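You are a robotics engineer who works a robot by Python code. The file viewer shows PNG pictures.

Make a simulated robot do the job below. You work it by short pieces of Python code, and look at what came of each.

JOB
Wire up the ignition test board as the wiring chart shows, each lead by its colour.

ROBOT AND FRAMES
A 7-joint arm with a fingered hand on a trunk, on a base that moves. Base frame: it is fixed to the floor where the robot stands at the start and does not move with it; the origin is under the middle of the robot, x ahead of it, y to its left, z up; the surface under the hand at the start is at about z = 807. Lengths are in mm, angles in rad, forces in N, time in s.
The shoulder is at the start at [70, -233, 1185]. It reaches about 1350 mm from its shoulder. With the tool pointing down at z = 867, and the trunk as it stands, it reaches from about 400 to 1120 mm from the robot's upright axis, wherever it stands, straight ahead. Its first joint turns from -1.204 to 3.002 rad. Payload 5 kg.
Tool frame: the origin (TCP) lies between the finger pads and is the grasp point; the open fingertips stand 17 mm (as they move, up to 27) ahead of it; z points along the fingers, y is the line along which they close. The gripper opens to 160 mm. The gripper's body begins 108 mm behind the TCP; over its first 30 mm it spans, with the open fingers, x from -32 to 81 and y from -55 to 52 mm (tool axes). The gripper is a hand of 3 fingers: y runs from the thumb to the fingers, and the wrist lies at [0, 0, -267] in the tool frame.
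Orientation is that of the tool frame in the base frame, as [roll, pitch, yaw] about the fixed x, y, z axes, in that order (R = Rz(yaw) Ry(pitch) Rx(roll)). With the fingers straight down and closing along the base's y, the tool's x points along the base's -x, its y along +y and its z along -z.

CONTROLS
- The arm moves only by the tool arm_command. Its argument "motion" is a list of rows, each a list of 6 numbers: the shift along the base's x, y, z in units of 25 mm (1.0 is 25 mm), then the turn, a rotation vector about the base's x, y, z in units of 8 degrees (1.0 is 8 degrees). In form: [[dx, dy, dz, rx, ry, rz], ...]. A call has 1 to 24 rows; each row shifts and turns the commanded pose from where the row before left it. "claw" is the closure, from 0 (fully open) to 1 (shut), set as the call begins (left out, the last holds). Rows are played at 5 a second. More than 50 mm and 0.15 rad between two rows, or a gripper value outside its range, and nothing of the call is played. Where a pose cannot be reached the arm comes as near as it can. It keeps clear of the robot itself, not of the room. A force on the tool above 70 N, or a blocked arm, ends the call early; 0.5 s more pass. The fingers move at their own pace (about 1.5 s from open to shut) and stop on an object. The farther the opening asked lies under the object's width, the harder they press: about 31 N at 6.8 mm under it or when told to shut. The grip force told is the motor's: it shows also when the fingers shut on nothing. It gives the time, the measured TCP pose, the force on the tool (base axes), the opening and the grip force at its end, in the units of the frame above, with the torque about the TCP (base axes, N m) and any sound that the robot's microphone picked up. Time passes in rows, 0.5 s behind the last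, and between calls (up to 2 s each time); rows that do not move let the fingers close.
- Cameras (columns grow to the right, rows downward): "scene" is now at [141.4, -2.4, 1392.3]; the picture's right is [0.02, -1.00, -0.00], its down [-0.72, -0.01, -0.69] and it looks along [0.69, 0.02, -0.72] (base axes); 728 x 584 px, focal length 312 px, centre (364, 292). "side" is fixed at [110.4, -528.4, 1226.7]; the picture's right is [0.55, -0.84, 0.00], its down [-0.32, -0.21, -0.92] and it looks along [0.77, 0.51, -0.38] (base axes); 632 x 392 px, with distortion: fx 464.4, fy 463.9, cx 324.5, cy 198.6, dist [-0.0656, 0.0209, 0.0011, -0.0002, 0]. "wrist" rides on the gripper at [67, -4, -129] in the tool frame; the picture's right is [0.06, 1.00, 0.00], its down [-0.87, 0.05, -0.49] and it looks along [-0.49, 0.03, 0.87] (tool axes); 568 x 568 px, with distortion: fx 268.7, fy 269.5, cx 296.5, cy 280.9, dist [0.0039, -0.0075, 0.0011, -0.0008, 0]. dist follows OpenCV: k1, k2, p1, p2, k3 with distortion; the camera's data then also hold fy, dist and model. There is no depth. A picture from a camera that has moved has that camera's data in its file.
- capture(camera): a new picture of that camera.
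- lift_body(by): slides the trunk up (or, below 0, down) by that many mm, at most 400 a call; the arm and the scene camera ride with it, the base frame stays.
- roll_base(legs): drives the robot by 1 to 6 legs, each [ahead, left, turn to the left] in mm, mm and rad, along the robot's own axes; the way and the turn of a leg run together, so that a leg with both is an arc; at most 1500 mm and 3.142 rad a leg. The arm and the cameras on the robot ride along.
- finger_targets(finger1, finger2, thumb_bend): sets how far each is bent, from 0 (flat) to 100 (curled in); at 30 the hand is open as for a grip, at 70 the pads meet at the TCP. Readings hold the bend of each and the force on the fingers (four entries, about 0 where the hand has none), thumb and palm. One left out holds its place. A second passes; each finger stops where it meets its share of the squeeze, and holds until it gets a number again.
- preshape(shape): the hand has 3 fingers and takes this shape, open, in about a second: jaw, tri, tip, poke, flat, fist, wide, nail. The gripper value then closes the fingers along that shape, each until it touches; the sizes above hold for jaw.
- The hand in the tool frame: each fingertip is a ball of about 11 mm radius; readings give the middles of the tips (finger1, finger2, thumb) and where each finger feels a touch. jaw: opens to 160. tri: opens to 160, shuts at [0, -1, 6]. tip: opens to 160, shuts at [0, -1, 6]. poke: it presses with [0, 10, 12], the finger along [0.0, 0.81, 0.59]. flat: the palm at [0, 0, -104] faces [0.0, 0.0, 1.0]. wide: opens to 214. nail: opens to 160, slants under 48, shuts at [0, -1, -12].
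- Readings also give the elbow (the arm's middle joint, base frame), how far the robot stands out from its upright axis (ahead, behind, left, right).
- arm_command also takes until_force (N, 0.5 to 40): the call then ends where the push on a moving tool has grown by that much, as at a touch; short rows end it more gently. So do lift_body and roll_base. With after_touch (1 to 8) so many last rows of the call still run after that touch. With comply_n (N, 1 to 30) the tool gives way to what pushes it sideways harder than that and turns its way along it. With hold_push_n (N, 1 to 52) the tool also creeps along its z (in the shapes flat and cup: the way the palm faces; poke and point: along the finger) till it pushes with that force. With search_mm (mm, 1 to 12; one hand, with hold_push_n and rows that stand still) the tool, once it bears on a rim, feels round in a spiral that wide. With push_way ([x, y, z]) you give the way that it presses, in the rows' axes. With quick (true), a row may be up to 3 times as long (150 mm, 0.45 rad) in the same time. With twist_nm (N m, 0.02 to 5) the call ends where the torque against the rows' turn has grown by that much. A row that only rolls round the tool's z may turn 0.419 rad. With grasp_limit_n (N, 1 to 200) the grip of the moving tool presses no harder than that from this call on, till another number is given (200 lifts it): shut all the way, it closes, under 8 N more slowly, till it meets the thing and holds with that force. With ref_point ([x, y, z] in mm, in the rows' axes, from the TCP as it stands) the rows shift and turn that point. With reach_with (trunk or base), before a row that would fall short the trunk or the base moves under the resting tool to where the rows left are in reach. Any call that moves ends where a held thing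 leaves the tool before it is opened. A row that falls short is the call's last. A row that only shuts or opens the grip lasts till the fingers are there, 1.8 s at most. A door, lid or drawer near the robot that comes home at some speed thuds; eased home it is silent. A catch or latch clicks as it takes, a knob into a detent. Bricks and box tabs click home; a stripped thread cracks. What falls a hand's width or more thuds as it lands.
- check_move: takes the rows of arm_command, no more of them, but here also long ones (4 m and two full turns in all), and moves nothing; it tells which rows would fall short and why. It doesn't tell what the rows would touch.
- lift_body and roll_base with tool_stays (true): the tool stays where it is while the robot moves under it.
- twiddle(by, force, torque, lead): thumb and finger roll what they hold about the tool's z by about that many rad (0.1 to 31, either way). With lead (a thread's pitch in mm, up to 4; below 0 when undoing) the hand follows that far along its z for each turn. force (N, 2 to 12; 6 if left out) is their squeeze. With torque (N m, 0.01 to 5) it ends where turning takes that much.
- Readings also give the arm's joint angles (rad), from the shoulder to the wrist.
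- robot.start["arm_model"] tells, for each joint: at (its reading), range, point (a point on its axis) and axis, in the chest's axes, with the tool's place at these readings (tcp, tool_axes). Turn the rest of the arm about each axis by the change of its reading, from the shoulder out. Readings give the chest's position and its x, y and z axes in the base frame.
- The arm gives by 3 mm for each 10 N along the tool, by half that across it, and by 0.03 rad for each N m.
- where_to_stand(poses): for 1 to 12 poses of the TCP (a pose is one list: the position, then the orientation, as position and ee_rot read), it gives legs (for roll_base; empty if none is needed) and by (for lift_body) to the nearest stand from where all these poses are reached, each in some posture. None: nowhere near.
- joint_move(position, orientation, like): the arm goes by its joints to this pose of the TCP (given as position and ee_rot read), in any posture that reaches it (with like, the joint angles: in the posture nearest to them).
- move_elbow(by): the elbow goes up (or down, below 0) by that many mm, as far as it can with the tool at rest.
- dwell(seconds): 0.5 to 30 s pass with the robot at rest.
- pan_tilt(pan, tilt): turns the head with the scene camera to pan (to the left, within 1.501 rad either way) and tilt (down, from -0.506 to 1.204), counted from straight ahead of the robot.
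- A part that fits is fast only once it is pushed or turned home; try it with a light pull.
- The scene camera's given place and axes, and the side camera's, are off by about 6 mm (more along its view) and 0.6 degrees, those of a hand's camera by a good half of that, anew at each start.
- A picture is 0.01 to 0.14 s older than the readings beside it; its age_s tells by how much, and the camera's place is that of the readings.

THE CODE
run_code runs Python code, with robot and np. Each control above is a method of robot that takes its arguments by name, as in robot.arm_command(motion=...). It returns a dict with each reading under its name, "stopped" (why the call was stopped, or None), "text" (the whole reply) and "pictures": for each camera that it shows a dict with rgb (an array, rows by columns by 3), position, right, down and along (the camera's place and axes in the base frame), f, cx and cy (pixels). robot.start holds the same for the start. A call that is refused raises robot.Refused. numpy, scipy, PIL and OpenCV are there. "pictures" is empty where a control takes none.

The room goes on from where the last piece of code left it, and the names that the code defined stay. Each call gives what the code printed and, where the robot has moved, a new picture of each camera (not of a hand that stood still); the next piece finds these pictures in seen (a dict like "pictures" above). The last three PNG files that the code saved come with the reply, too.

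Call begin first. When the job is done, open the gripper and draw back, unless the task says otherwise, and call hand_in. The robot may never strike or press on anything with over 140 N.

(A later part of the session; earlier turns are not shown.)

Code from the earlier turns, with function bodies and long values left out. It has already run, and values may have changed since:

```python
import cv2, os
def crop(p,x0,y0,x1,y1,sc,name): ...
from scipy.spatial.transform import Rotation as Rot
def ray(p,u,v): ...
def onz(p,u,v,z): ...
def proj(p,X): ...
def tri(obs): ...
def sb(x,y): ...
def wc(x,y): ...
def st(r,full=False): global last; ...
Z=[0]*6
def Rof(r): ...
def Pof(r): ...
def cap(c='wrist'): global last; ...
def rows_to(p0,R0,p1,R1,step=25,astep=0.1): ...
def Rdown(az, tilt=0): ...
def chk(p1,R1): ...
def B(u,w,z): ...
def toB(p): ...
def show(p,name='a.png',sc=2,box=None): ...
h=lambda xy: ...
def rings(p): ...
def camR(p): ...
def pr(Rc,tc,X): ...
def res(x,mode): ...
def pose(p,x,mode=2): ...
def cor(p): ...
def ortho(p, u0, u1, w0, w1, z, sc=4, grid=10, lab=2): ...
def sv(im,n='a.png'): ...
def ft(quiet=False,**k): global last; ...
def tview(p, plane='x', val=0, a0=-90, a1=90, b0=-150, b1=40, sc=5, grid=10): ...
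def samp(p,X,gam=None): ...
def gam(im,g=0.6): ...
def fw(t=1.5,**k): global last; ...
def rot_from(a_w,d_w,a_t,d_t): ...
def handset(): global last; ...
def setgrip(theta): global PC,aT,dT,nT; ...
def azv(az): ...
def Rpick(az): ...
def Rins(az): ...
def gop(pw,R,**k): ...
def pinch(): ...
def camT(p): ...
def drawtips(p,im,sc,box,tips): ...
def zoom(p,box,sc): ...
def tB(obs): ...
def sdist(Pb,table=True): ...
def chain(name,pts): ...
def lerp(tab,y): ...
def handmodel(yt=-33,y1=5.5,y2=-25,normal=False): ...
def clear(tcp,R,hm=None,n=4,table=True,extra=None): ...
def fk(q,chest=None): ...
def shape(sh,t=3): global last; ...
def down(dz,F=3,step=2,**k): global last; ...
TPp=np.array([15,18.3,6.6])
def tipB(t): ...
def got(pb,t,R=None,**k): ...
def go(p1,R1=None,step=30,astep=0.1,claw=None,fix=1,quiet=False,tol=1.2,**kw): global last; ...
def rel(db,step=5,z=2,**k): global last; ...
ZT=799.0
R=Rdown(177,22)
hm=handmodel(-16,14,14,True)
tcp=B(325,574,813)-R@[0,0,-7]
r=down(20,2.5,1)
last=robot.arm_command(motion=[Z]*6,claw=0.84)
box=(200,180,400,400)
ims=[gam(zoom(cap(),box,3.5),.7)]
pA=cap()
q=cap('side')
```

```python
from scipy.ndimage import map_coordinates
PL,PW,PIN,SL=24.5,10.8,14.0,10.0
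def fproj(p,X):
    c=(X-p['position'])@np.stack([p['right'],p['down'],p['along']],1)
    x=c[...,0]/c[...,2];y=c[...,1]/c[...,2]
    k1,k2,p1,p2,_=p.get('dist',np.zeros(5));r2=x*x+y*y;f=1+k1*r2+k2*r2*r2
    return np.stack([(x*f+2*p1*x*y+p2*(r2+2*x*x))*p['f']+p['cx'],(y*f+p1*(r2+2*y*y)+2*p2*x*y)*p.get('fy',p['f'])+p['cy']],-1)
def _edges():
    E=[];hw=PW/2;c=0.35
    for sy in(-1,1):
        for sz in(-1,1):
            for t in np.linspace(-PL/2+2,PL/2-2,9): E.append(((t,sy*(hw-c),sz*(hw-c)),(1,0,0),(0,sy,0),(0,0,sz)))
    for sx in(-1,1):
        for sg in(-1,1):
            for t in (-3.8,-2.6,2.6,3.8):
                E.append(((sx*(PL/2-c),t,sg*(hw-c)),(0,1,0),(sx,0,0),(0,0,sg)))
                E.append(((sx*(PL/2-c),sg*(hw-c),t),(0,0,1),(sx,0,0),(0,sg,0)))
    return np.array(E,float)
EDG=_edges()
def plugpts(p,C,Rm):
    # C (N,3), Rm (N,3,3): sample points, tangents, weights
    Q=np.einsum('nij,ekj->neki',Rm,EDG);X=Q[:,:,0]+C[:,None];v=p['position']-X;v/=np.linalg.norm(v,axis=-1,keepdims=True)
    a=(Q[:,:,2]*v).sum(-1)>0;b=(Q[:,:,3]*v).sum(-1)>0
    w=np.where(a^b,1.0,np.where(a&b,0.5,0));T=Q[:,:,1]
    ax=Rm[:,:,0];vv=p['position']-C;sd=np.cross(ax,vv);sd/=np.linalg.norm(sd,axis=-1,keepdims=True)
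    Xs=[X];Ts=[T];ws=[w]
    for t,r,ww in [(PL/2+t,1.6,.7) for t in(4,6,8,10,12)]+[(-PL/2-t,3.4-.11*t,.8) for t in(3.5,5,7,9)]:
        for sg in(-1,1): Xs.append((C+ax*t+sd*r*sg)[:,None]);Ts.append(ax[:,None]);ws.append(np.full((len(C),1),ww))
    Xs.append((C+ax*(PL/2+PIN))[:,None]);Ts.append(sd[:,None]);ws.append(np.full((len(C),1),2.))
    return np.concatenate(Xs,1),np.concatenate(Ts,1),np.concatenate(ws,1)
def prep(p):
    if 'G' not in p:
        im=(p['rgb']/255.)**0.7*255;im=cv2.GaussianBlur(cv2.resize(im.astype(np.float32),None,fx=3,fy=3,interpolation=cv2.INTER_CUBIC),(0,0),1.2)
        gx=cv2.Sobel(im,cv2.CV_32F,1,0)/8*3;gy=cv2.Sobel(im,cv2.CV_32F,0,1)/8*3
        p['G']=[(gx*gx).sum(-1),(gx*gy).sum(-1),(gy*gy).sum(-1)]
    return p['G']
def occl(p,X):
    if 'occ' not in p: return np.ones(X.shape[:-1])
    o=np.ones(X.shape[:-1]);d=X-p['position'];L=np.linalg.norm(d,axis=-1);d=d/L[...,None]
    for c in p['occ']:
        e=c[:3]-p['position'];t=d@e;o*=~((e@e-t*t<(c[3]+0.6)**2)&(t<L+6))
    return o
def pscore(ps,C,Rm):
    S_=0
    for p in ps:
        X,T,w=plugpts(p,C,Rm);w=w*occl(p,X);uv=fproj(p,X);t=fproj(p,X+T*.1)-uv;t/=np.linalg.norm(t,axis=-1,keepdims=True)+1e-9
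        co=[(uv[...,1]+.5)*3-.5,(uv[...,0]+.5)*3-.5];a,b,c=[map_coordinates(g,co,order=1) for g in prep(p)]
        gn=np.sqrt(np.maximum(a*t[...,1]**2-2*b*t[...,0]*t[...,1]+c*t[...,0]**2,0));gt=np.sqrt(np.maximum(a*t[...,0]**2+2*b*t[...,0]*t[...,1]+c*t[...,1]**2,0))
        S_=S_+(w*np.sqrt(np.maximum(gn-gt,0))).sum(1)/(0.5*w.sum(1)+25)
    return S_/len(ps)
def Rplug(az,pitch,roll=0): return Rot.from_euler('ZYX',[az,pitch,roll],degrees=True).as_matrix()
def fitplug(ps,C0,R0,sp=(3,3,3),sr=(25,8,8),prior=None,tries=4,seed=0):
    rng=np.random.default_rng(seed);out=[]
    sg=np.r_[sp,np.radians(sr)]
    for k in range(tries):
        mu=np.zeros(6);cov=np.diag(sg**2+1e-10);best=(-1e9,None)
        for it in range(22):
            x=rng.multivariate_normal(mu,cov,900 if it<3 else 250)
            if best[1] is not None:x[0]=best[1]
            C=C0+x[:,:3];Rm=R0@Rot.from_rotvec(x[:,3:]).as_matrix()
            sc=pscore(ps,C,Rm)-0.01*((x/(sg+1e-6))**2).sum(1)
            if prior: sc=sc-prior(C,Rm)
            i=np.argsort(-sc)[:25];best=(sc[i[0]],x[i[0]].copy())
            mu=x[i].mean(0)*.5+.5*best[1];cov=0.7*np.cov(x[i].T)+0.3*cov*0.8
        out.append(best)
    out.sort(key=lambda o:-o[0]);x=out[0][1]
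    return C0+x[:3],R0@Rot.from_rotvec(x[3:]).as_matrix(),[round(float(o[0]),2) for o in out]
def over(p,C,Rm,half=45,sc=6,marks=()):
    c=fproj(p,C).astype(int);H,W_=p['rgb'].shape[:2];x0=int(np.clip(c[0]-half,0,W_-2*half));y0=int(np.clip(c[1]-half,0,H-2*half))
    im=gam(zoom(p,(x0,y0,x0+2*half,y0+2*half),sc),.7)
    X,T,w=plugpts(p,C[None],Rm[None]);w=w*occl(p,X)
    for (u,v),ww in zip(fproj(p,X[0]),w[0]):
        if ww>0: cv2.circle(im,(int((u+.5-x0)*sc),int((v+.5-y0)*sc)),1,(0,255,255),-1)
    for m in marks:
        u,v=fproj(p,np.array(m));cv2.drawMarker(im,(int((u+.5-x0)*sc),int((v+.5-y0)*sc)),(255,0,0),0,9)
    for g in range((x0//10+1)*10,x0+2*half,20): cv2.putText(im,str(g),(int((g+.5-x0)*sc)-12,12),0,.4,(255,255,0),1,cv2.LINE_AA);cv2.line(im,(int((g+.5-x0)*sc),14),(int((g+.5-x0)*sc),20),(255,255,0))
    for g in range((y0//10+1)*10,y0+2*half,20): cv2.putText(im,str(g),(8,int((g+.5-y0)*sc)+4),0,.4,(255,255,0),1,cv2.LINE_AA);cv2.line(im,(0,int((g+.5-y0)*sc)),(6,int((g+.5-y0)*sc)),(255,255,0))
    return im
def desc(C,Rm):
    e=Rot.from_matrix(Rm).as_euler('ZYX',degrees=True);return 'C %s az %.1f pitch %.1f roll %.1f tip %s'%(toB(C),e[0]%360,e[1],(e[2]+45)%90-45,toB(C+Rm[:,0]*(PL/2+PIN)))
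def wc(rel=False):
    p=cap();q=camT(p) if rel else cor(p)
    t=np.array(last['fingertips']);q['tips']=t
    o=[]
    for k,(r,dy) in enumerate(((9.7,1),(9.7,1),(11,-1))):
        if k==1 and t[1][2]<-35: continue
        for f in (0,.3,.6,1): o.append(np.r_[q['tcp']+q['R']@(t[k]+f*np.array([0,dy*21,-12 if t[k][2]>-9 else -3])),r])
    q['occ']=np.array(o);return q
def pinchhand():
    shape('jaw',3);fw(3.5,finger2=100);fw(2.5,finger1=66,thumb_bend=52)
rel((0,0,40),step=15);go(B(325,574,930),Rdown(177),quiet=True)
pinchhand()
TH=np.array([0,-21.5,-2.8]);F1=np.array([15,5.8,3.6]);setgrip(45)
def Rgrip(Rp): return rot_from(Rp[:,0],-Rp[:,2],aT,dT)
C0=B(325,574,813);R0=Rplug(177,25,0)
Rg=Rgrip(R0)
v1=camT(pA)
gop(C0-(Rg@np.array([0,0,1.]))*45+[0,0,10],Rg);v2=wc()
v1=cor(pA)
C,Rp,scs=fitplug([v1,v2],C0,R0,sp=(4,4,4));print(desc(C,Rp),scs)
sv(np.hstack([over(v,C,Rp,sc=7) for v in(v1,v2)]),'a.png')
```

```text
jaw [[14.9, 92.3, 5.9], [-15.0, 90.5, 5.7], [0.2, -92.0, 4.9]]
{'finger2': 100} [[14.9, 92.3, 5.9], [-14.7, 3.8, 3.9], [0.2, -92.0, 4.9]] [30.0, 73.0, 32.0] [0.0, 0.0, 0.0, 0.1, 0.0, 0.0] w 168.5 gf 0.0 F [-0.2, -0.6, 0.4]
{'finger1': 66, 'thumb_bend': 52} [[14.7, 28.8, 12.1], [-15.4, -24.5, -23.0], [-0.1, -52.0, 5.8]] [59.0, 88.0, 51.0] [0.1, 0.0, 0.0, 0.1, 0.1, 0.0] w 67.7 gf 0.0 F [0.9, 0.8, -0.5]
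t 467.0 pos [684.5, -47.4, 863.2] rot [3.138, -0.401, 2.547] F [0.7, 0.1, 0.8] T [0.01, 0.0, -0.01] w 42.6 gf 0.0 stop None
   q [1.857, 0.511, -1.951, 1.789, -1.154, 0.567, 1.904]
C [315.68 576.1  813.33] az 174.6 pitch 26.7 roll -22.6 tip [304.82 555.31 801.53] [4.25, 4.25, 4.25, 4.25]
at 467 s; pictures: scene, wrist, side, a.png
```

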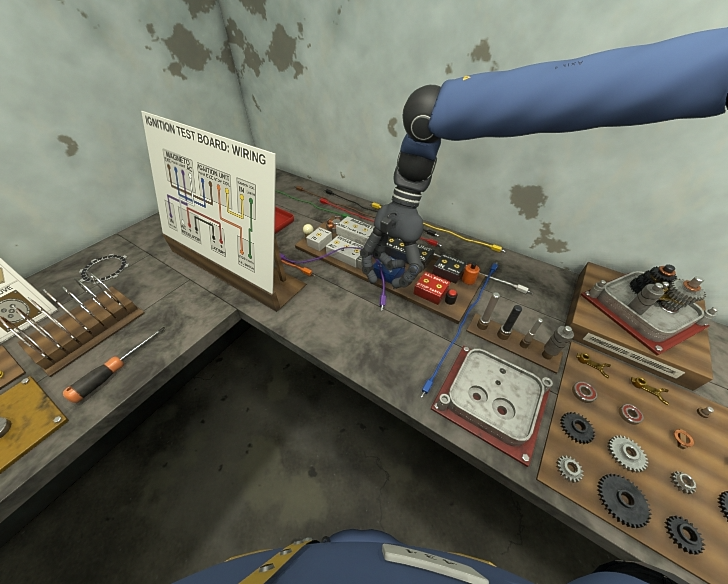

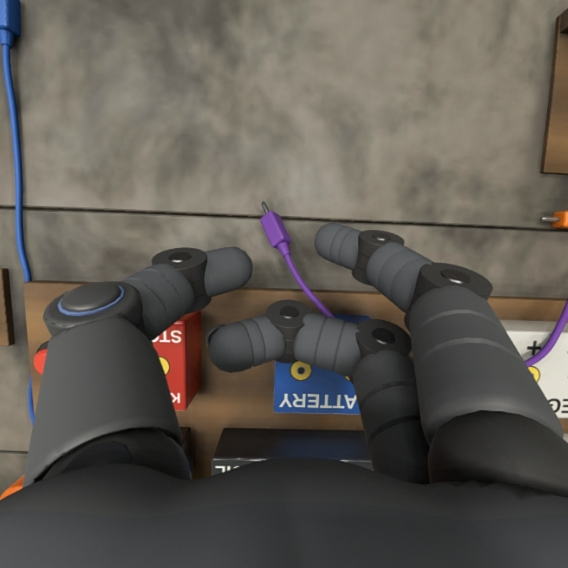

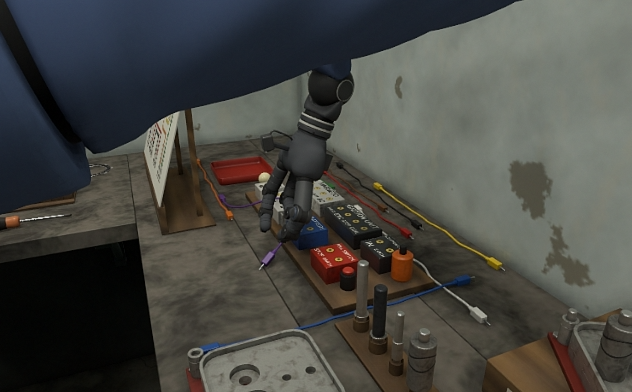

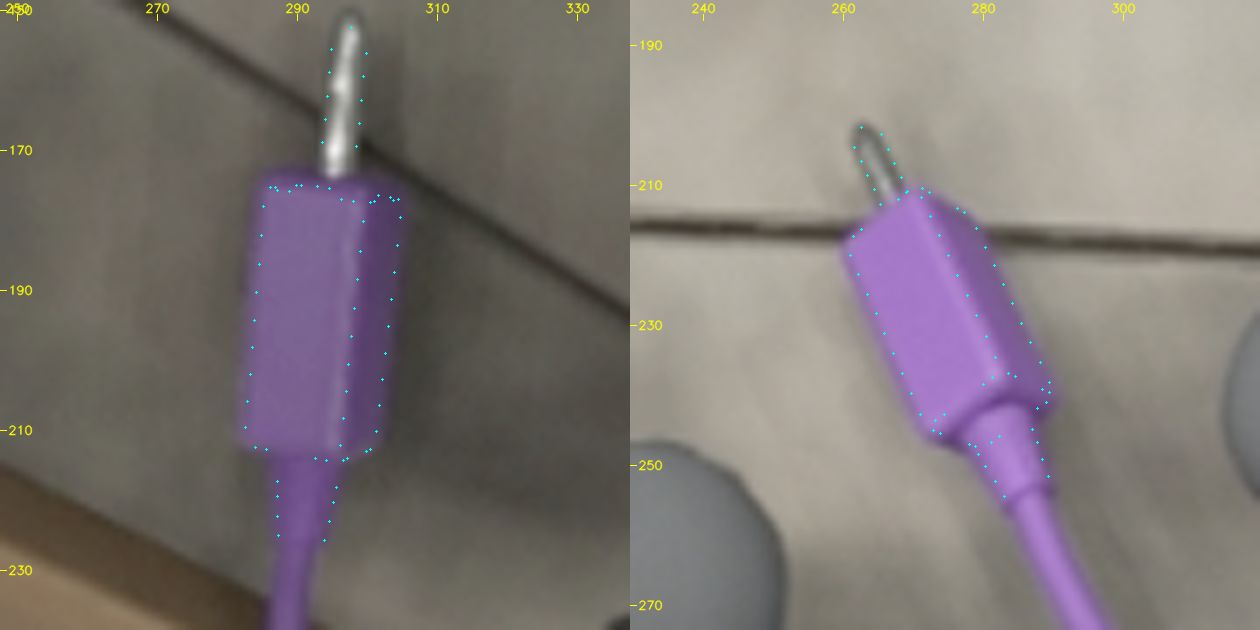

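```python
for PL,PW in ((24.5,10.8),(25,11.3),(26,11.3),(26,12),(27,12),(25,12)):
    PIN=14;EDG=_edges();c_,r_,sc_=fitplug([v1,v2],C,Rp,sp=(1,1,1),sr=(4,2,2),tries=1);print(PL,PW,desc(c_,r_),sc_)
PL,PW=26,11.5;EDG=_edges()
for PIN in(12,13,14,15):
    c_,r_,sc_=fitplug([v1,v2],C,Rp,sp=(1,1,1),sr=(4,2,2),tries=1);print(PIN,desc(c_,r_),sc_)
PIN=13.5
C,Rp,_=fitplug([v1,v2],C,Rp,sp=(1,1,1),sr=(4,2,2),tries=1)
last=robot.arm_command(motion=[Z]*2,grasp_limit_n=200)
fw(2.5,finger2=100);fw(2,finger1=72,thumb_bend=53)
e=Rot.from_matrix(Rp).as_euler('ZYX',degrees=True);R0=Rplug(e[0],e[1],0);Rg=Rgrip(R0);nw=Rg@nT
tgt=C-3.5*R0[:,0]+1.5*R0[:,2]
print(toB(tgt),clear(tgt+4*nw-Rg@PC,Rg))
gop(tgt+4*nw+R0[:,2]*22,Rg,fix=2,tol=.8);v3=wc(True)
c_,r_,sc_=fitplug([v3],C,Rp,sp=(1.5,1.5,.5),sr=(4,2,2),tries=2);print(desc(c_,r_),sc_)
sv(over(v3,c_,r_,half=70,sc=6),'a.png')
```

```text
24.5 10.8 C [315.68 576.1  813.33] az 174.6 pitch 26.7 roll -22.6 tip [304.82 555.31 801.53] [4.32]
25 11.3 C [316.01 576.72 812.33] az 174.6 pitch 24.0 roll -23.1 tip [304.79 555.27 801.55] [4.42]
26 11.3 C [315.87 576.56 812.1 ] az 174.8 pitch 25.1 roll -24.7 tip [304.46 554.93 800.64] [4.43]
26 12 C [315.77 576.75 811.91] az 174.4 pitch 25.1 roll -23.1 tip [304.5  555.05 800.46] [4.43]
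27 12 C [315.73 576.72 811.33] az 174.5 pitch 26.6 roll -21.9 tip [304.35 554.92 799.02] [4.12]
25 12 C [315.85 576.83 812.28] az 174.1 pitch 24.1 roll -22.4 tip [304.81 555.3  801.46] [4.46]
12 C [315.87 576.7  811.92] az 175.1 pitch 25.7 roll -23.2 tip [305.26 556.82 801.08] [4.27]
13 C [316.01 576.78 811.56] az 174.4 pitch 26.5 roll -22.2 tip [305.31 556.11 799.98] [4.4]
14 C [315.94 576.72 811.94] az 174.6 pitch 25.8 roll -24.3 tip [304.68 555.17 800.19] [4.44]
15 C [316.02 576.79 811.67] az 174.2 pitch 26.2 roll -22.4 tip [304.51 554.45 799.31] [4.43]
{'finger2': 100} [[15.2, 17.9, 6.4], [-14.8, -25.1, -52.4], [0.0, -37.2, -0.8]] [66.0, 100.0, 45.0] [0.1, 0.1, 0.0, 0.1, 0.0, 0.0] w 42.7 gf 0.1 F [-0.8, -0.1, -0.7]
{'finger1': 72, 'thumb_bend': 53} [[14.9, 5.9, 3.5], [-14.8, -25.1, -52.4], [0.3, -35.4, -1.4]] [72.0, 100.0, 45.0] [0.0, 0.0, 0.1, 0.0, 0.0, 0.0] w 29.3 gf 0.1 F [-0.3, -0.8, 0.9]
[317.03 578.86 814.9 ] [(3.0, 'batt', 'f2_1'), (3.6, 'table', 'th0'), (13.9, 'base', 'f2_0'), (21.1, 'kill', 'th1')]
t 476.7 pos [660.6, -42.4, 833.0] rot [3.142, -0.41, 2.513] F [-0.4, 1.0, 0.2] T [-0.01, -0.03, 0.0] w 29.3 gf 0.0 stop None
   q [1.815, 0.527, -1.95, 1.84, -1.117, 0.513, 1.97]
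C [316.91 575.08 811.9 ] az 174.5 pitch 23.8 roll -21.8 tip [305.7  553.58 801.2 ] [4.44, 4.44]
at 477 s; pictures: scene, wrist, side, a.png
```

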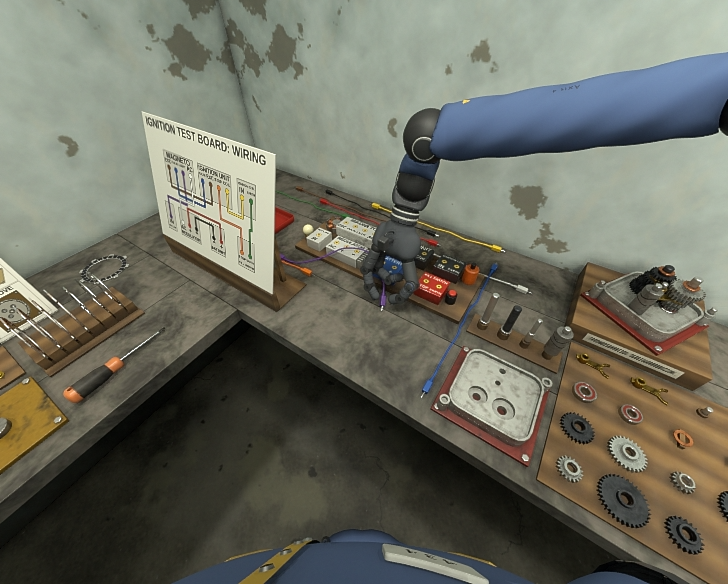

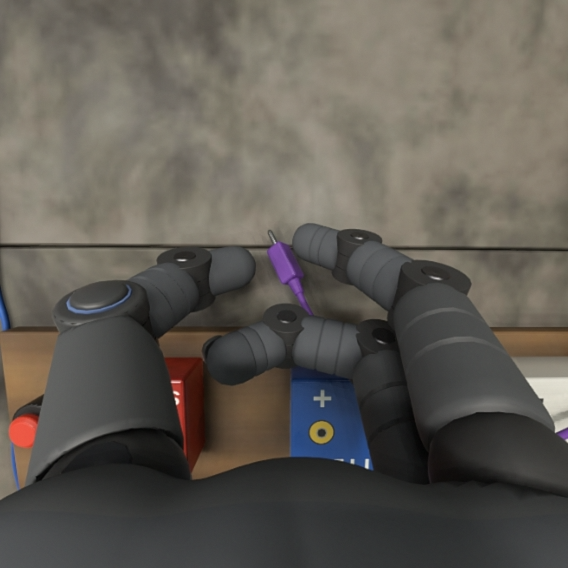

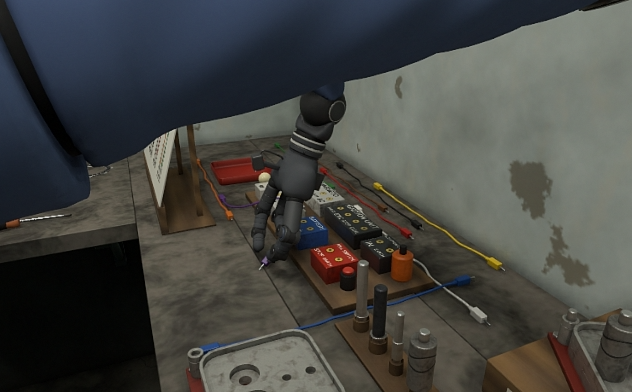

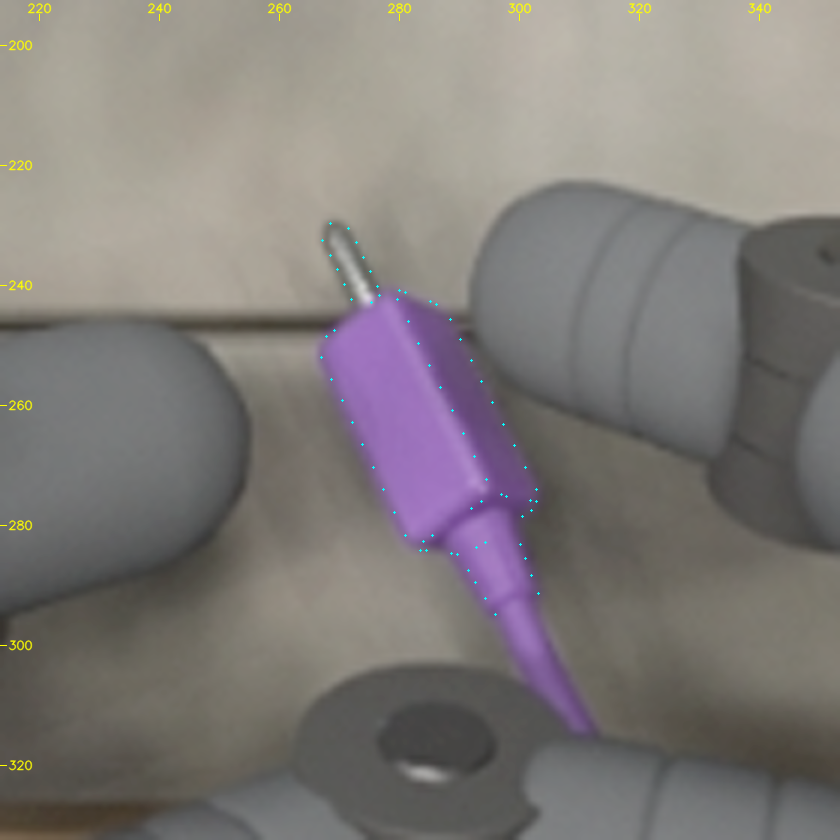

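```python
PL,PW,PIN=25,11.5,14;EDG=_edges()
def mv(d,step=2,z=2,**k): return rel(toB(d),step=step,z=z,**k)
tgt=c_-3.5*R0[:,0]+1.5*R0[:,2]
st(mv(tgt+4*nw-pinch(),step=1.5,until_force=3));print(toB(pinch()),toB(tgt),last['finger forces'])
box=(230,200,370,330);ims=[gam(zoom(cap(),box,4),.7)]
mv(-2.5*nw)
fw(1.5,thumb_bend=64);ims.append(gam(zoom(cap(),box,4),.7))
st(rel((0,0,20),step=4));print(last['finger forces'],last['fingertips']);ims.append(gam(zoom(cap(),box,4),.7))
sv(np.hstack(ims),'a.png')
```

```text
t 480.3 pos [666.9, -42.6, 813.5] rot [-3.14, -0.41, 2.513] F [-0.6, 0.0, 0.3] T [0.0, 0.01, -0.02] w 27.7 gf 0.1 stop stopped in row 16: the force on the tool changed by as much as was asked; the commanded pose now lies on the row's line, as far along as the tool got
[320.27 574.98 816.13] [318.1  577.35 814.72] [0.0, 0.0, 0.0, 0.0, 0.0, 0.0]
{'thumb_bend': 64} [[15.4, 5.5, 4.7], [-14.8, -25.1, -52.4], [0.2, -14.7, -2.5]] [72.0, 100.0, 65.0] [0.1, 0.1, 0.0, 0.1, 0.1, 0.0] w 12.0 gf 0.1 F [-0.3, -0.2, 1.1]
t 485.4 pos [665.5, -44.1, 834.0] rot [3.142, -0.41, 2.513] F [-0.3, -0.1, 0.0] T [0.0, -0.01, 0.04] w 12.0 gf 0.2 stop None
[0.1, 0.1, 0.0, 0.0, 0.0, 0.0] [[15.4, 5.5, 4.7], [-14.8, -25.1, -52.4], [0.2, -14.7, -2.5]]
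at 485 s; pictures: scene, wrist, side, a.png
```

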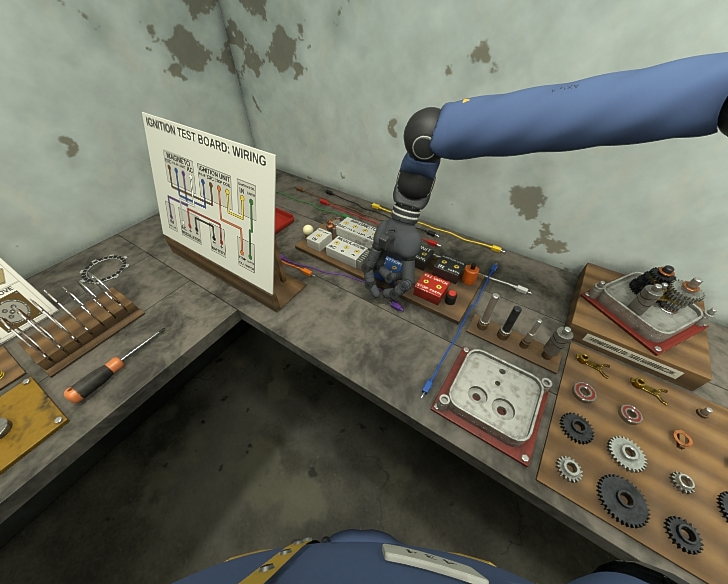

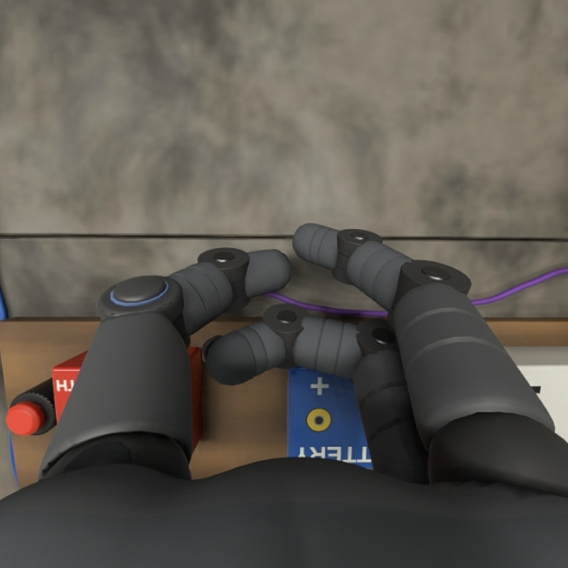

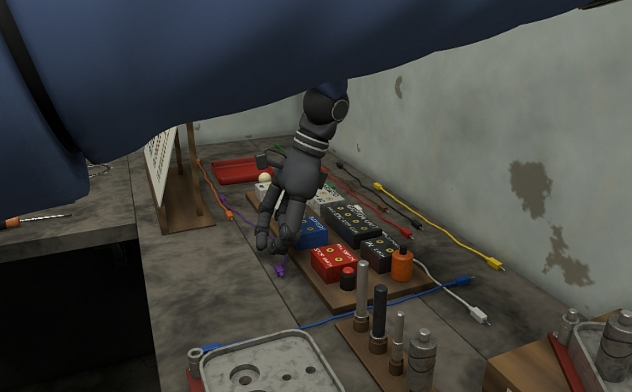

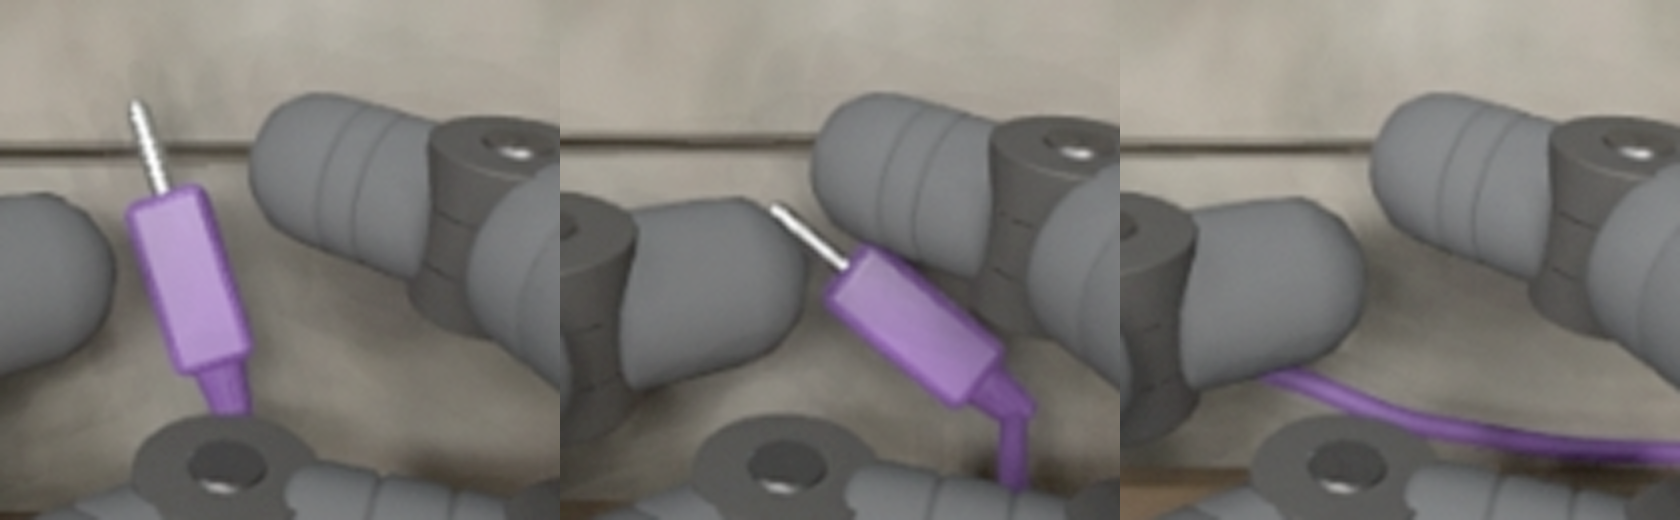

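```python
fw(1,thumb_bend=50)
rel((0,0,70),step=15)
go(B(300,570,930),Rdown(237),quiet=True)
shape('jaw',3.5);shape('nail',.5)
last=robot.arm_command(motion=[Z]*10,claw=0.8)
go(B(290,570,890),Rdown(237),quiet=True)
v1=wc();sv(ortho(v1,200,400,520,660,810,sc=5),'b.png')
```

```text
{'thumb_bend': 50} [[15.4, 5.5, 4.7], [-14.8, -25.1, -52.4], [0.3, -40.6, -0.8]] [72.0, 100.0, 44.0] [0.0, 0.0, 0.1, 0.0, 0.1, 0.0] w 35.0 gf 0.0 F [-0.2, -0.1, 0.4]
jaw [[15.5, 90.1, 6.0], [-15.2, 90.0, 7.2], [-0.4, -91.4, 5.1]]
nail [[15.5, 90.1, 6.0], [-15.2, 90.0, 7.2], [-0.4, -91.4, 5.1]]
at 506 s; pictures: scene, wrist, side, b.png
```

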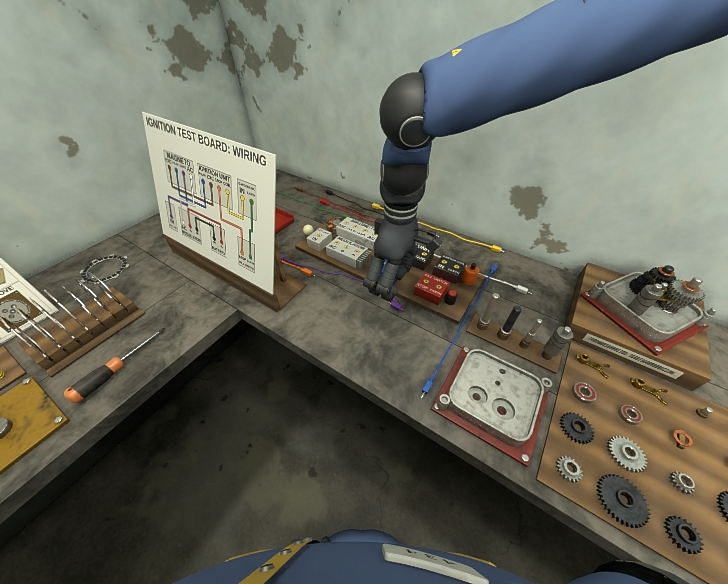

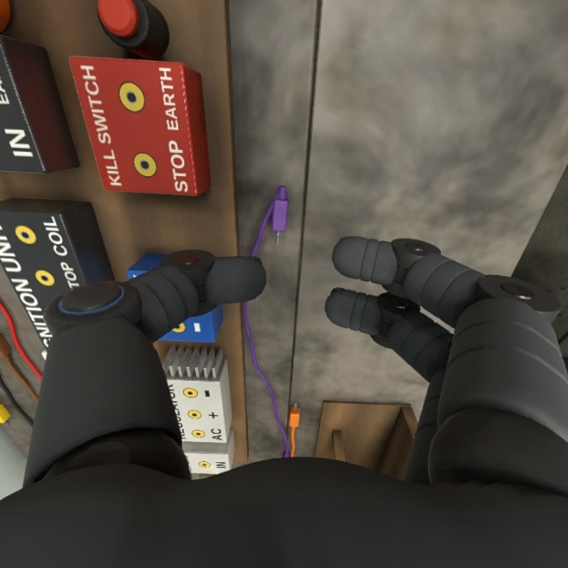

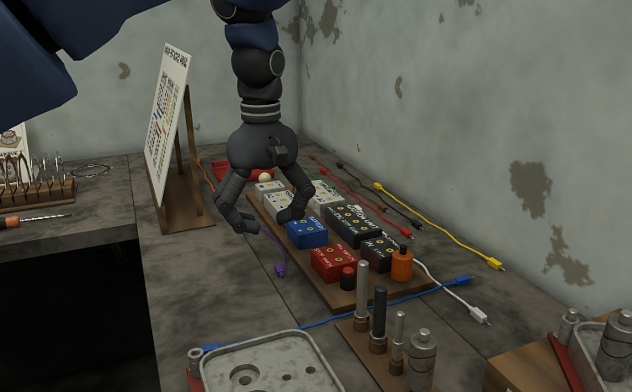

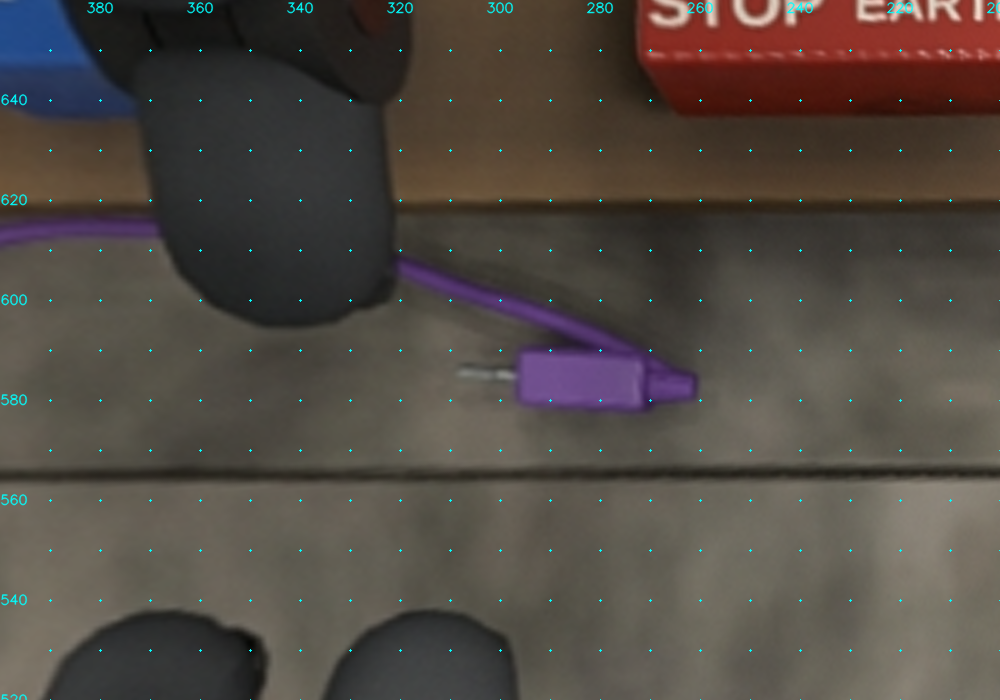

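```python
def pusher():
    global last
    last=robot.arm_command(motion=[Z]*2,grasp_limit_n=200)
    shape('jaw',2);fw(4,finger2=100);fw(3,finger1=66,thumb_bend=45)
def Rpush(az): return Rdown(az)@Rot.from_euler('x',10,degrees=True).as_matrix()
def push(p0,p1,az=327,z=815,zs=850):
    R=Rpush(az);hm=handmodel(-52,18.3)
    for q in (p0,p1): print(clear(B(*q,z)-R@TPp,R,hm,table=False,n=2))
    got((*p0,zs+30),TPp,R,quiet=True);got((*p0,z+14),TPp,R,quiet=True,tol=.8)
    down(tipB(TPp)[2]-z+1.5,2.5,1);print(tipB(TPp))
    st(rel((p1[0]-p0[0],p1[1]-p0[1],0),step=3,until_force=6))
    d=np.array(p0)-p1;d=d/np.linalg.norm(d)*4
    rel((*d,0));rel((0,0,70),step=15)
def nailhand(c=0.86):
    global last
    last=robot.arm_command(motion=[Z]*2,grasp_limit_n=200)
    shape('jaw',3);shape('nail',.5);last=robot.arm_command(motion=[Z]*10,claw=c)
go(B(290,570,930),Rdown(282),quiet=True);go(B(290,570,930),Rdown(327),quiet=True)
pusher()
push((284,606),(284,555),z=814)
go(B(290,550,900),Rdown(282),quiet=True);go(B(290,550,890),Rdown(237),quiet=True)
nailhand()
v1=wc();sv(ortho(v1,200,400,490,630,810,sc=5),'b.png')
```

```text
jaw [[14.6, 90.7, 6.3], [-15.3, 89.8, 6.1], [-0.2, -92.9, 4.4]]
{'finger2': 100} [[14.6, 90.7, 6.3], [-14.9, -24.4, -52.7], [0.2, -93.7, 5.1]] [30.0, 100.0, 30.0] [0.0, 0.0, 0.1, 0.0, 0.0, 0.0] w 169.1 gf 0.1 F [1.1, 0.2, 0.2]
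{'finger1': 66, 'thumb_bend': 45} [[15.0, 18.4, 5.8], [-14.9, -24.4, -52.7], [0.1, -56.1, 1.0]] [66.0, 100.0, 38.0] [0.0, 0.0, 0.1, 0.1, 0.0, 0.0] w 62.2 gf 0.0 F [-0.3, 0.0, -0.4]
[(0.8, 'base', 'f1_0'), (17.2, 'kill', 'f1_1')]
[(51.1, 'base', 'f1_0'), (68.1, 'kill', 'f1_1')]
t 532.9 pos [660.0, -68.8, 820.3] rot [-2.967, 0.0, -0.577] F [-0.5, 0.0, 0.5] T [0.01, 0.0, 0.02] w 56.5 gf 0.0 stop None
[285.13 605.9  810.62]
t 537.1 pos [617.0, -42.7, 822.0] rot [-2.967, -0.002, -0.577] F [0.0, -0.1, -0.7] T [-0.03, 0.02, 0.01] w 56.5 gf 0.0 stop None
jaw [[15.2, 91.3, 5.9], [-14.5, 90.8, 6.0], [-0.2, -92.4, 5.0]]
nail [[15.2, 91.3, 5.9], [-14.5, 90.8, 6.0], [-0.2, -92.4, 5.0]]
at 556 s; pictures: scene, wrist, side, b.png
```

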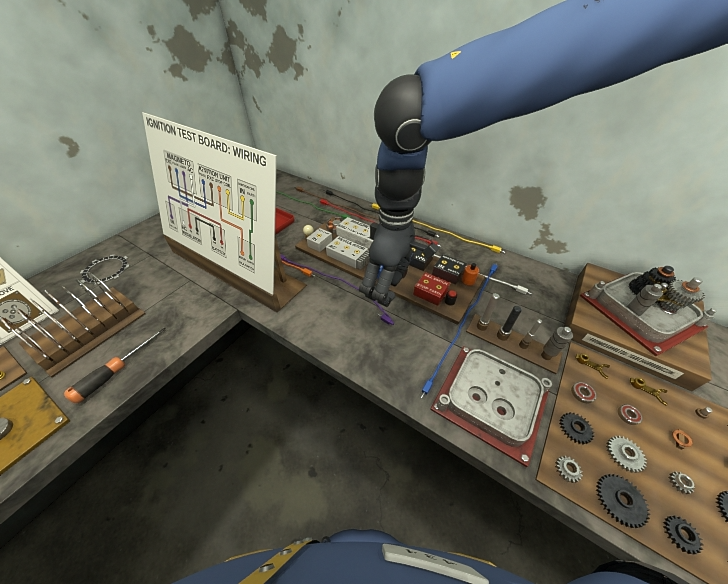

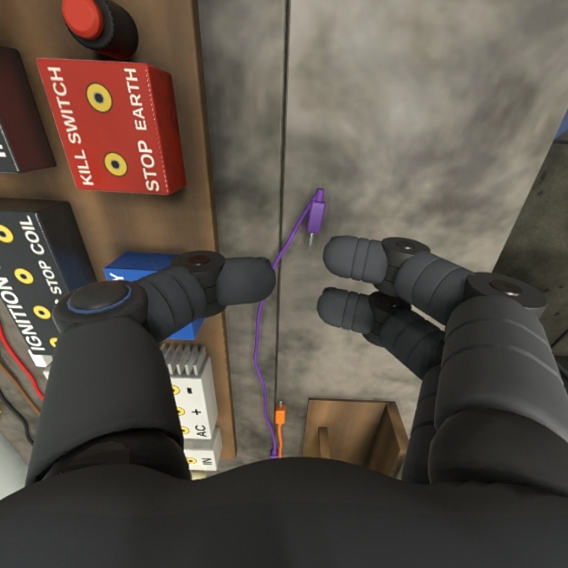

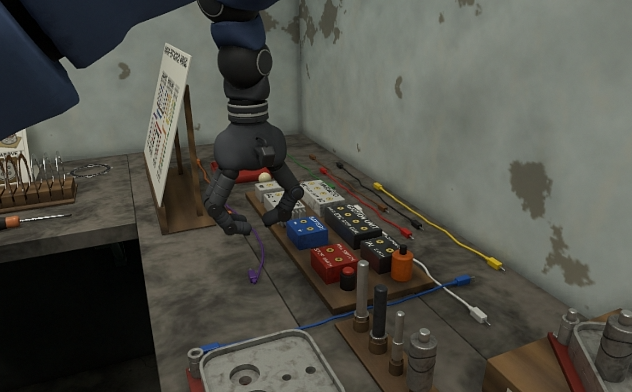

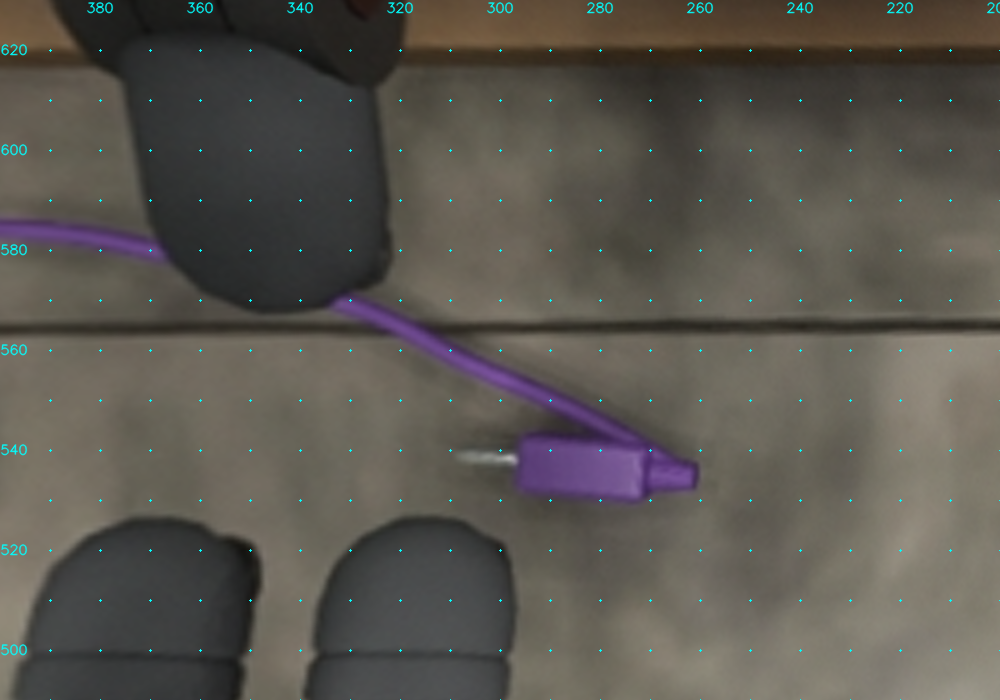

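```python
def flatfit(v,u,w,az,sp=3,sa=8,z=None):
    z=(ZT+PW/2+1) if z is None else z
    C,Rp,scs=fitplug(v if isinstance(v,list) else [v],B(u,w,z),Rplug(az,0,0),sp=(sp,sp,.4),sr=(2,1,sa),tries=3);print(desc(C,Rp),scs);return C,Rp
def azof(Rp): return np.degrees(np.arctan2(Rp[1,0],Rp[0,0]))%360
def nailpick(C,Rp,flip=False,side=0.,lift=30,tilt=None):
    global last
    R=Rdown(azof(Rp)+(180 if flip else 0))
    if tilt is not None: R=R@Rot.from_euler('x',tilt,degrees=True).as_matrix()
    go([C[0],C[1],C[2]+32],R,quiet=True)
    v=wc(True);C,Rp,scs=fitplug([v],C,Rp,sp=(1.5,1.5,.3),sr=(2,1,3),tries=2);print(desc(C,Rp),scs);im0=over(v,C,Rp,sc=5)
    R=Rdown(azof(Rp)+(180 if flip else 0))
    if tilt is not None: R=R@Rot.from_euler('x',tilt,degrees=True).as_matrix()
    go(np.array([C[0],C[1],C[2]+8])+R[:,1]*side,R,quiet=True,tol=1.0)
    down(22,3,1)
    last=robot.arm_command(motion=[Z]*8,claw=1.0,grasp_limit_n=5,hold_push_n=3)
    rel((0,0,8),step=4);rel((0,0,lift-8),step=8,grasp_limit_n=8);st(last);print(last['finger forces'],last['fingertips'])
    sv(np.hstack([im0,gam(zoom(cap(),(252,220,342,310),5),.7)]),'a.png')
C,Rp=flatfit(v1,282,536.5,54)
nailpick(C,Rp,flip=True,lift=70)
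q=cap('side');sv(gam(zoom(q,(170,130,370,330),5),.7),'b.png')
```

```text
C [283.71 535.8  805.39] az 51.3 pitch -0.7 roll 2.8 tip [310.08 538.42 805.71] [4.5, 4.5, 4.5]
C [283.78 535.87 805.5 ] az 50.8 pitch -1.4 roll -0.5 tip [310.12 538.72 806.16] [4.11, 4.09]
t 563.9 pos [604.5, -53.8, 797.5] rot [-3.141, 0.001, -2.251] F [0.1, -0.2, 0.9] T [0.0, 0.01, -0.01] w 22.3 gf 0.0 stop stopped in row 16: the force on the tool changed by as much as was asked; the commanded pose now lies on the row's line, as far along as the tool got
t 569.2 pos [604.2, -53.4, 868.9] rot [-3.139, 0.001, -2.251] F [0.4, 0.2, -0.1] T [0.03, -0.01, 0.01] w 9.2 gf 7.5 stop None
[3.3, 3.0, 0.0, 0.0, 0.8, 0.1] [[15.1, 16.9, -10.8], [-15.9, 16.4, -12.0], [-0.6, -14.9, -12.1]]
at 569 s; pictures: scene, wrist, side, a.png, b.png
```

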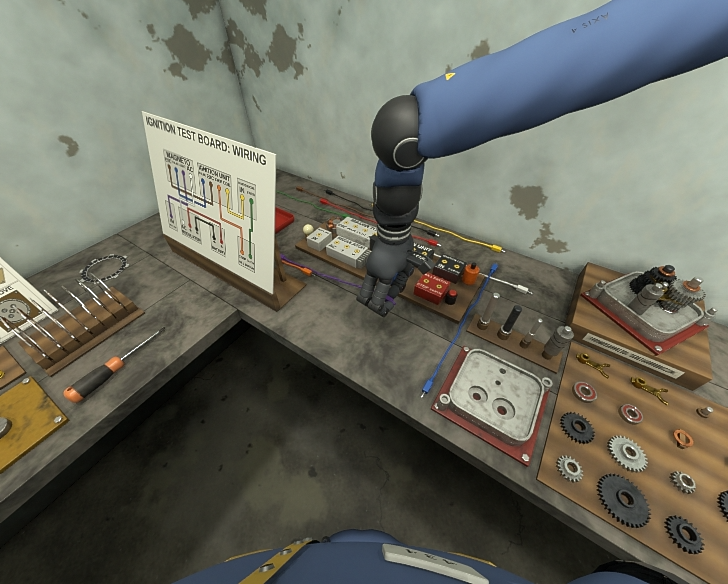

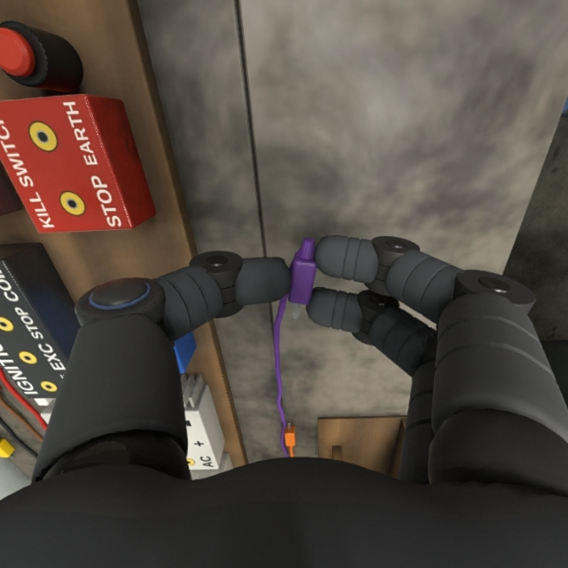

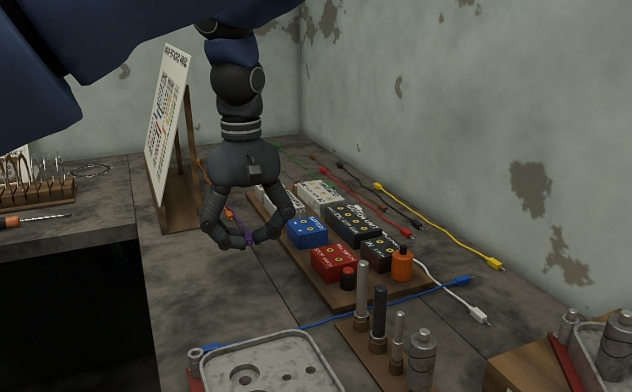

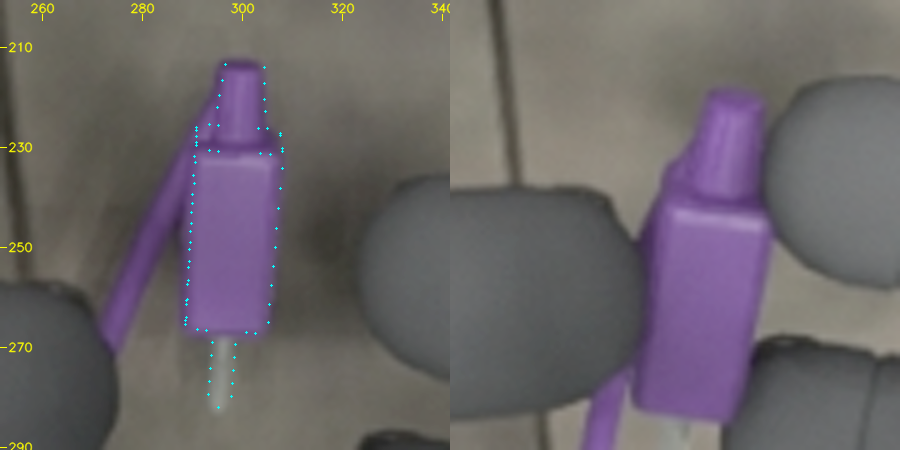

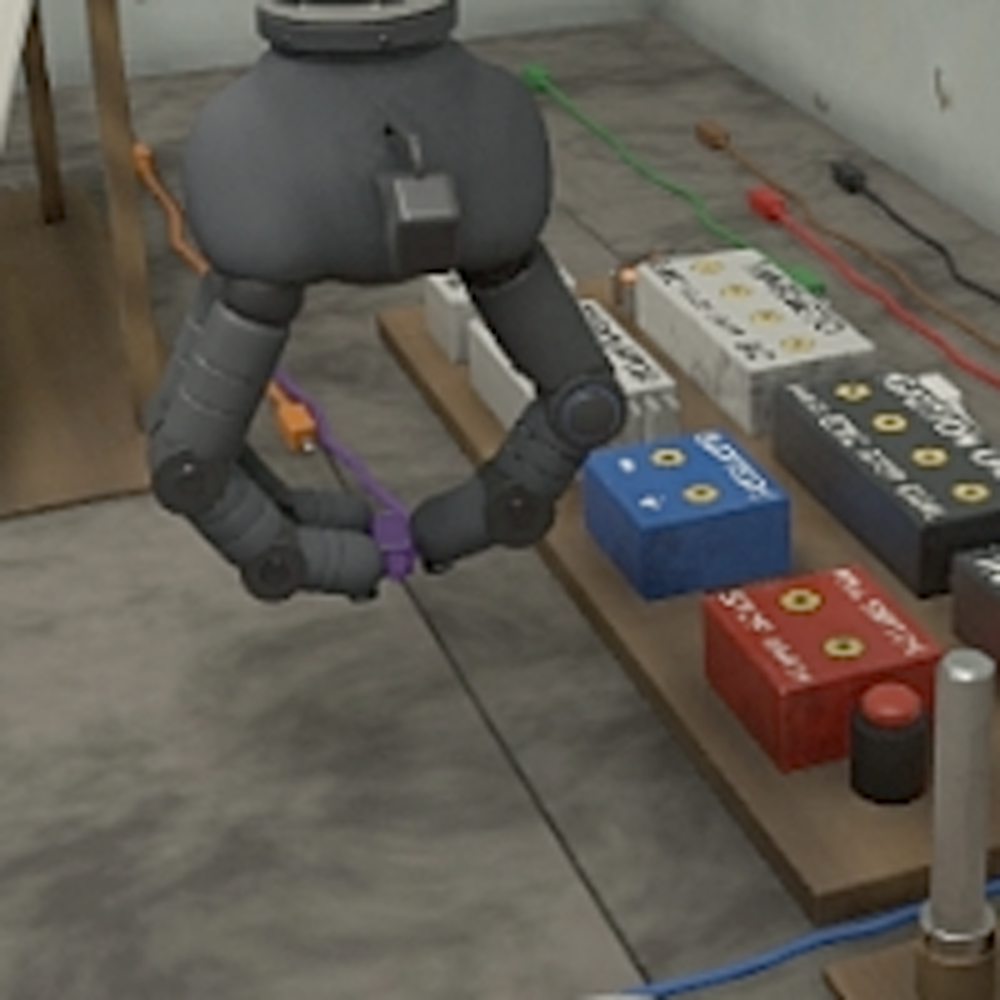

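```python
def putdown(u,w,R=None,c=0.84,up=70):
    global last
    R=Rof(last) if R is None else R
    z=Pof(last)[2]
    go(B(u,w,max(z,830)),R,step=12,quiet=True);go(B(u,w,808),R,step=8,quiet=True)
    down(16,2.5,1);rel((0,0,1))
    last=robot.arm_command(motion=[Z]*6,claw=c)
    rel((0,0,up),step=10)
putdown(240,520)
v1=wc();sv(ortho(v1,170,370,470,610,805,sc=5),'b.png')
```

```text
t 577.5 pos [566.0, -83.3, 800.2] rot [-3.139, 0.001, -2.251] F [-0.6, 0.0, 0.5] T [0.0, 0.01, 0.02] w 9.4 gf 6.9 stop stopped in row 11: the force on the tool changed by as much as was asked; the commanded pose now lies on the row's line, as far along as the tool got
at 582 s; pictures: scene, wrist, side, b.png
```

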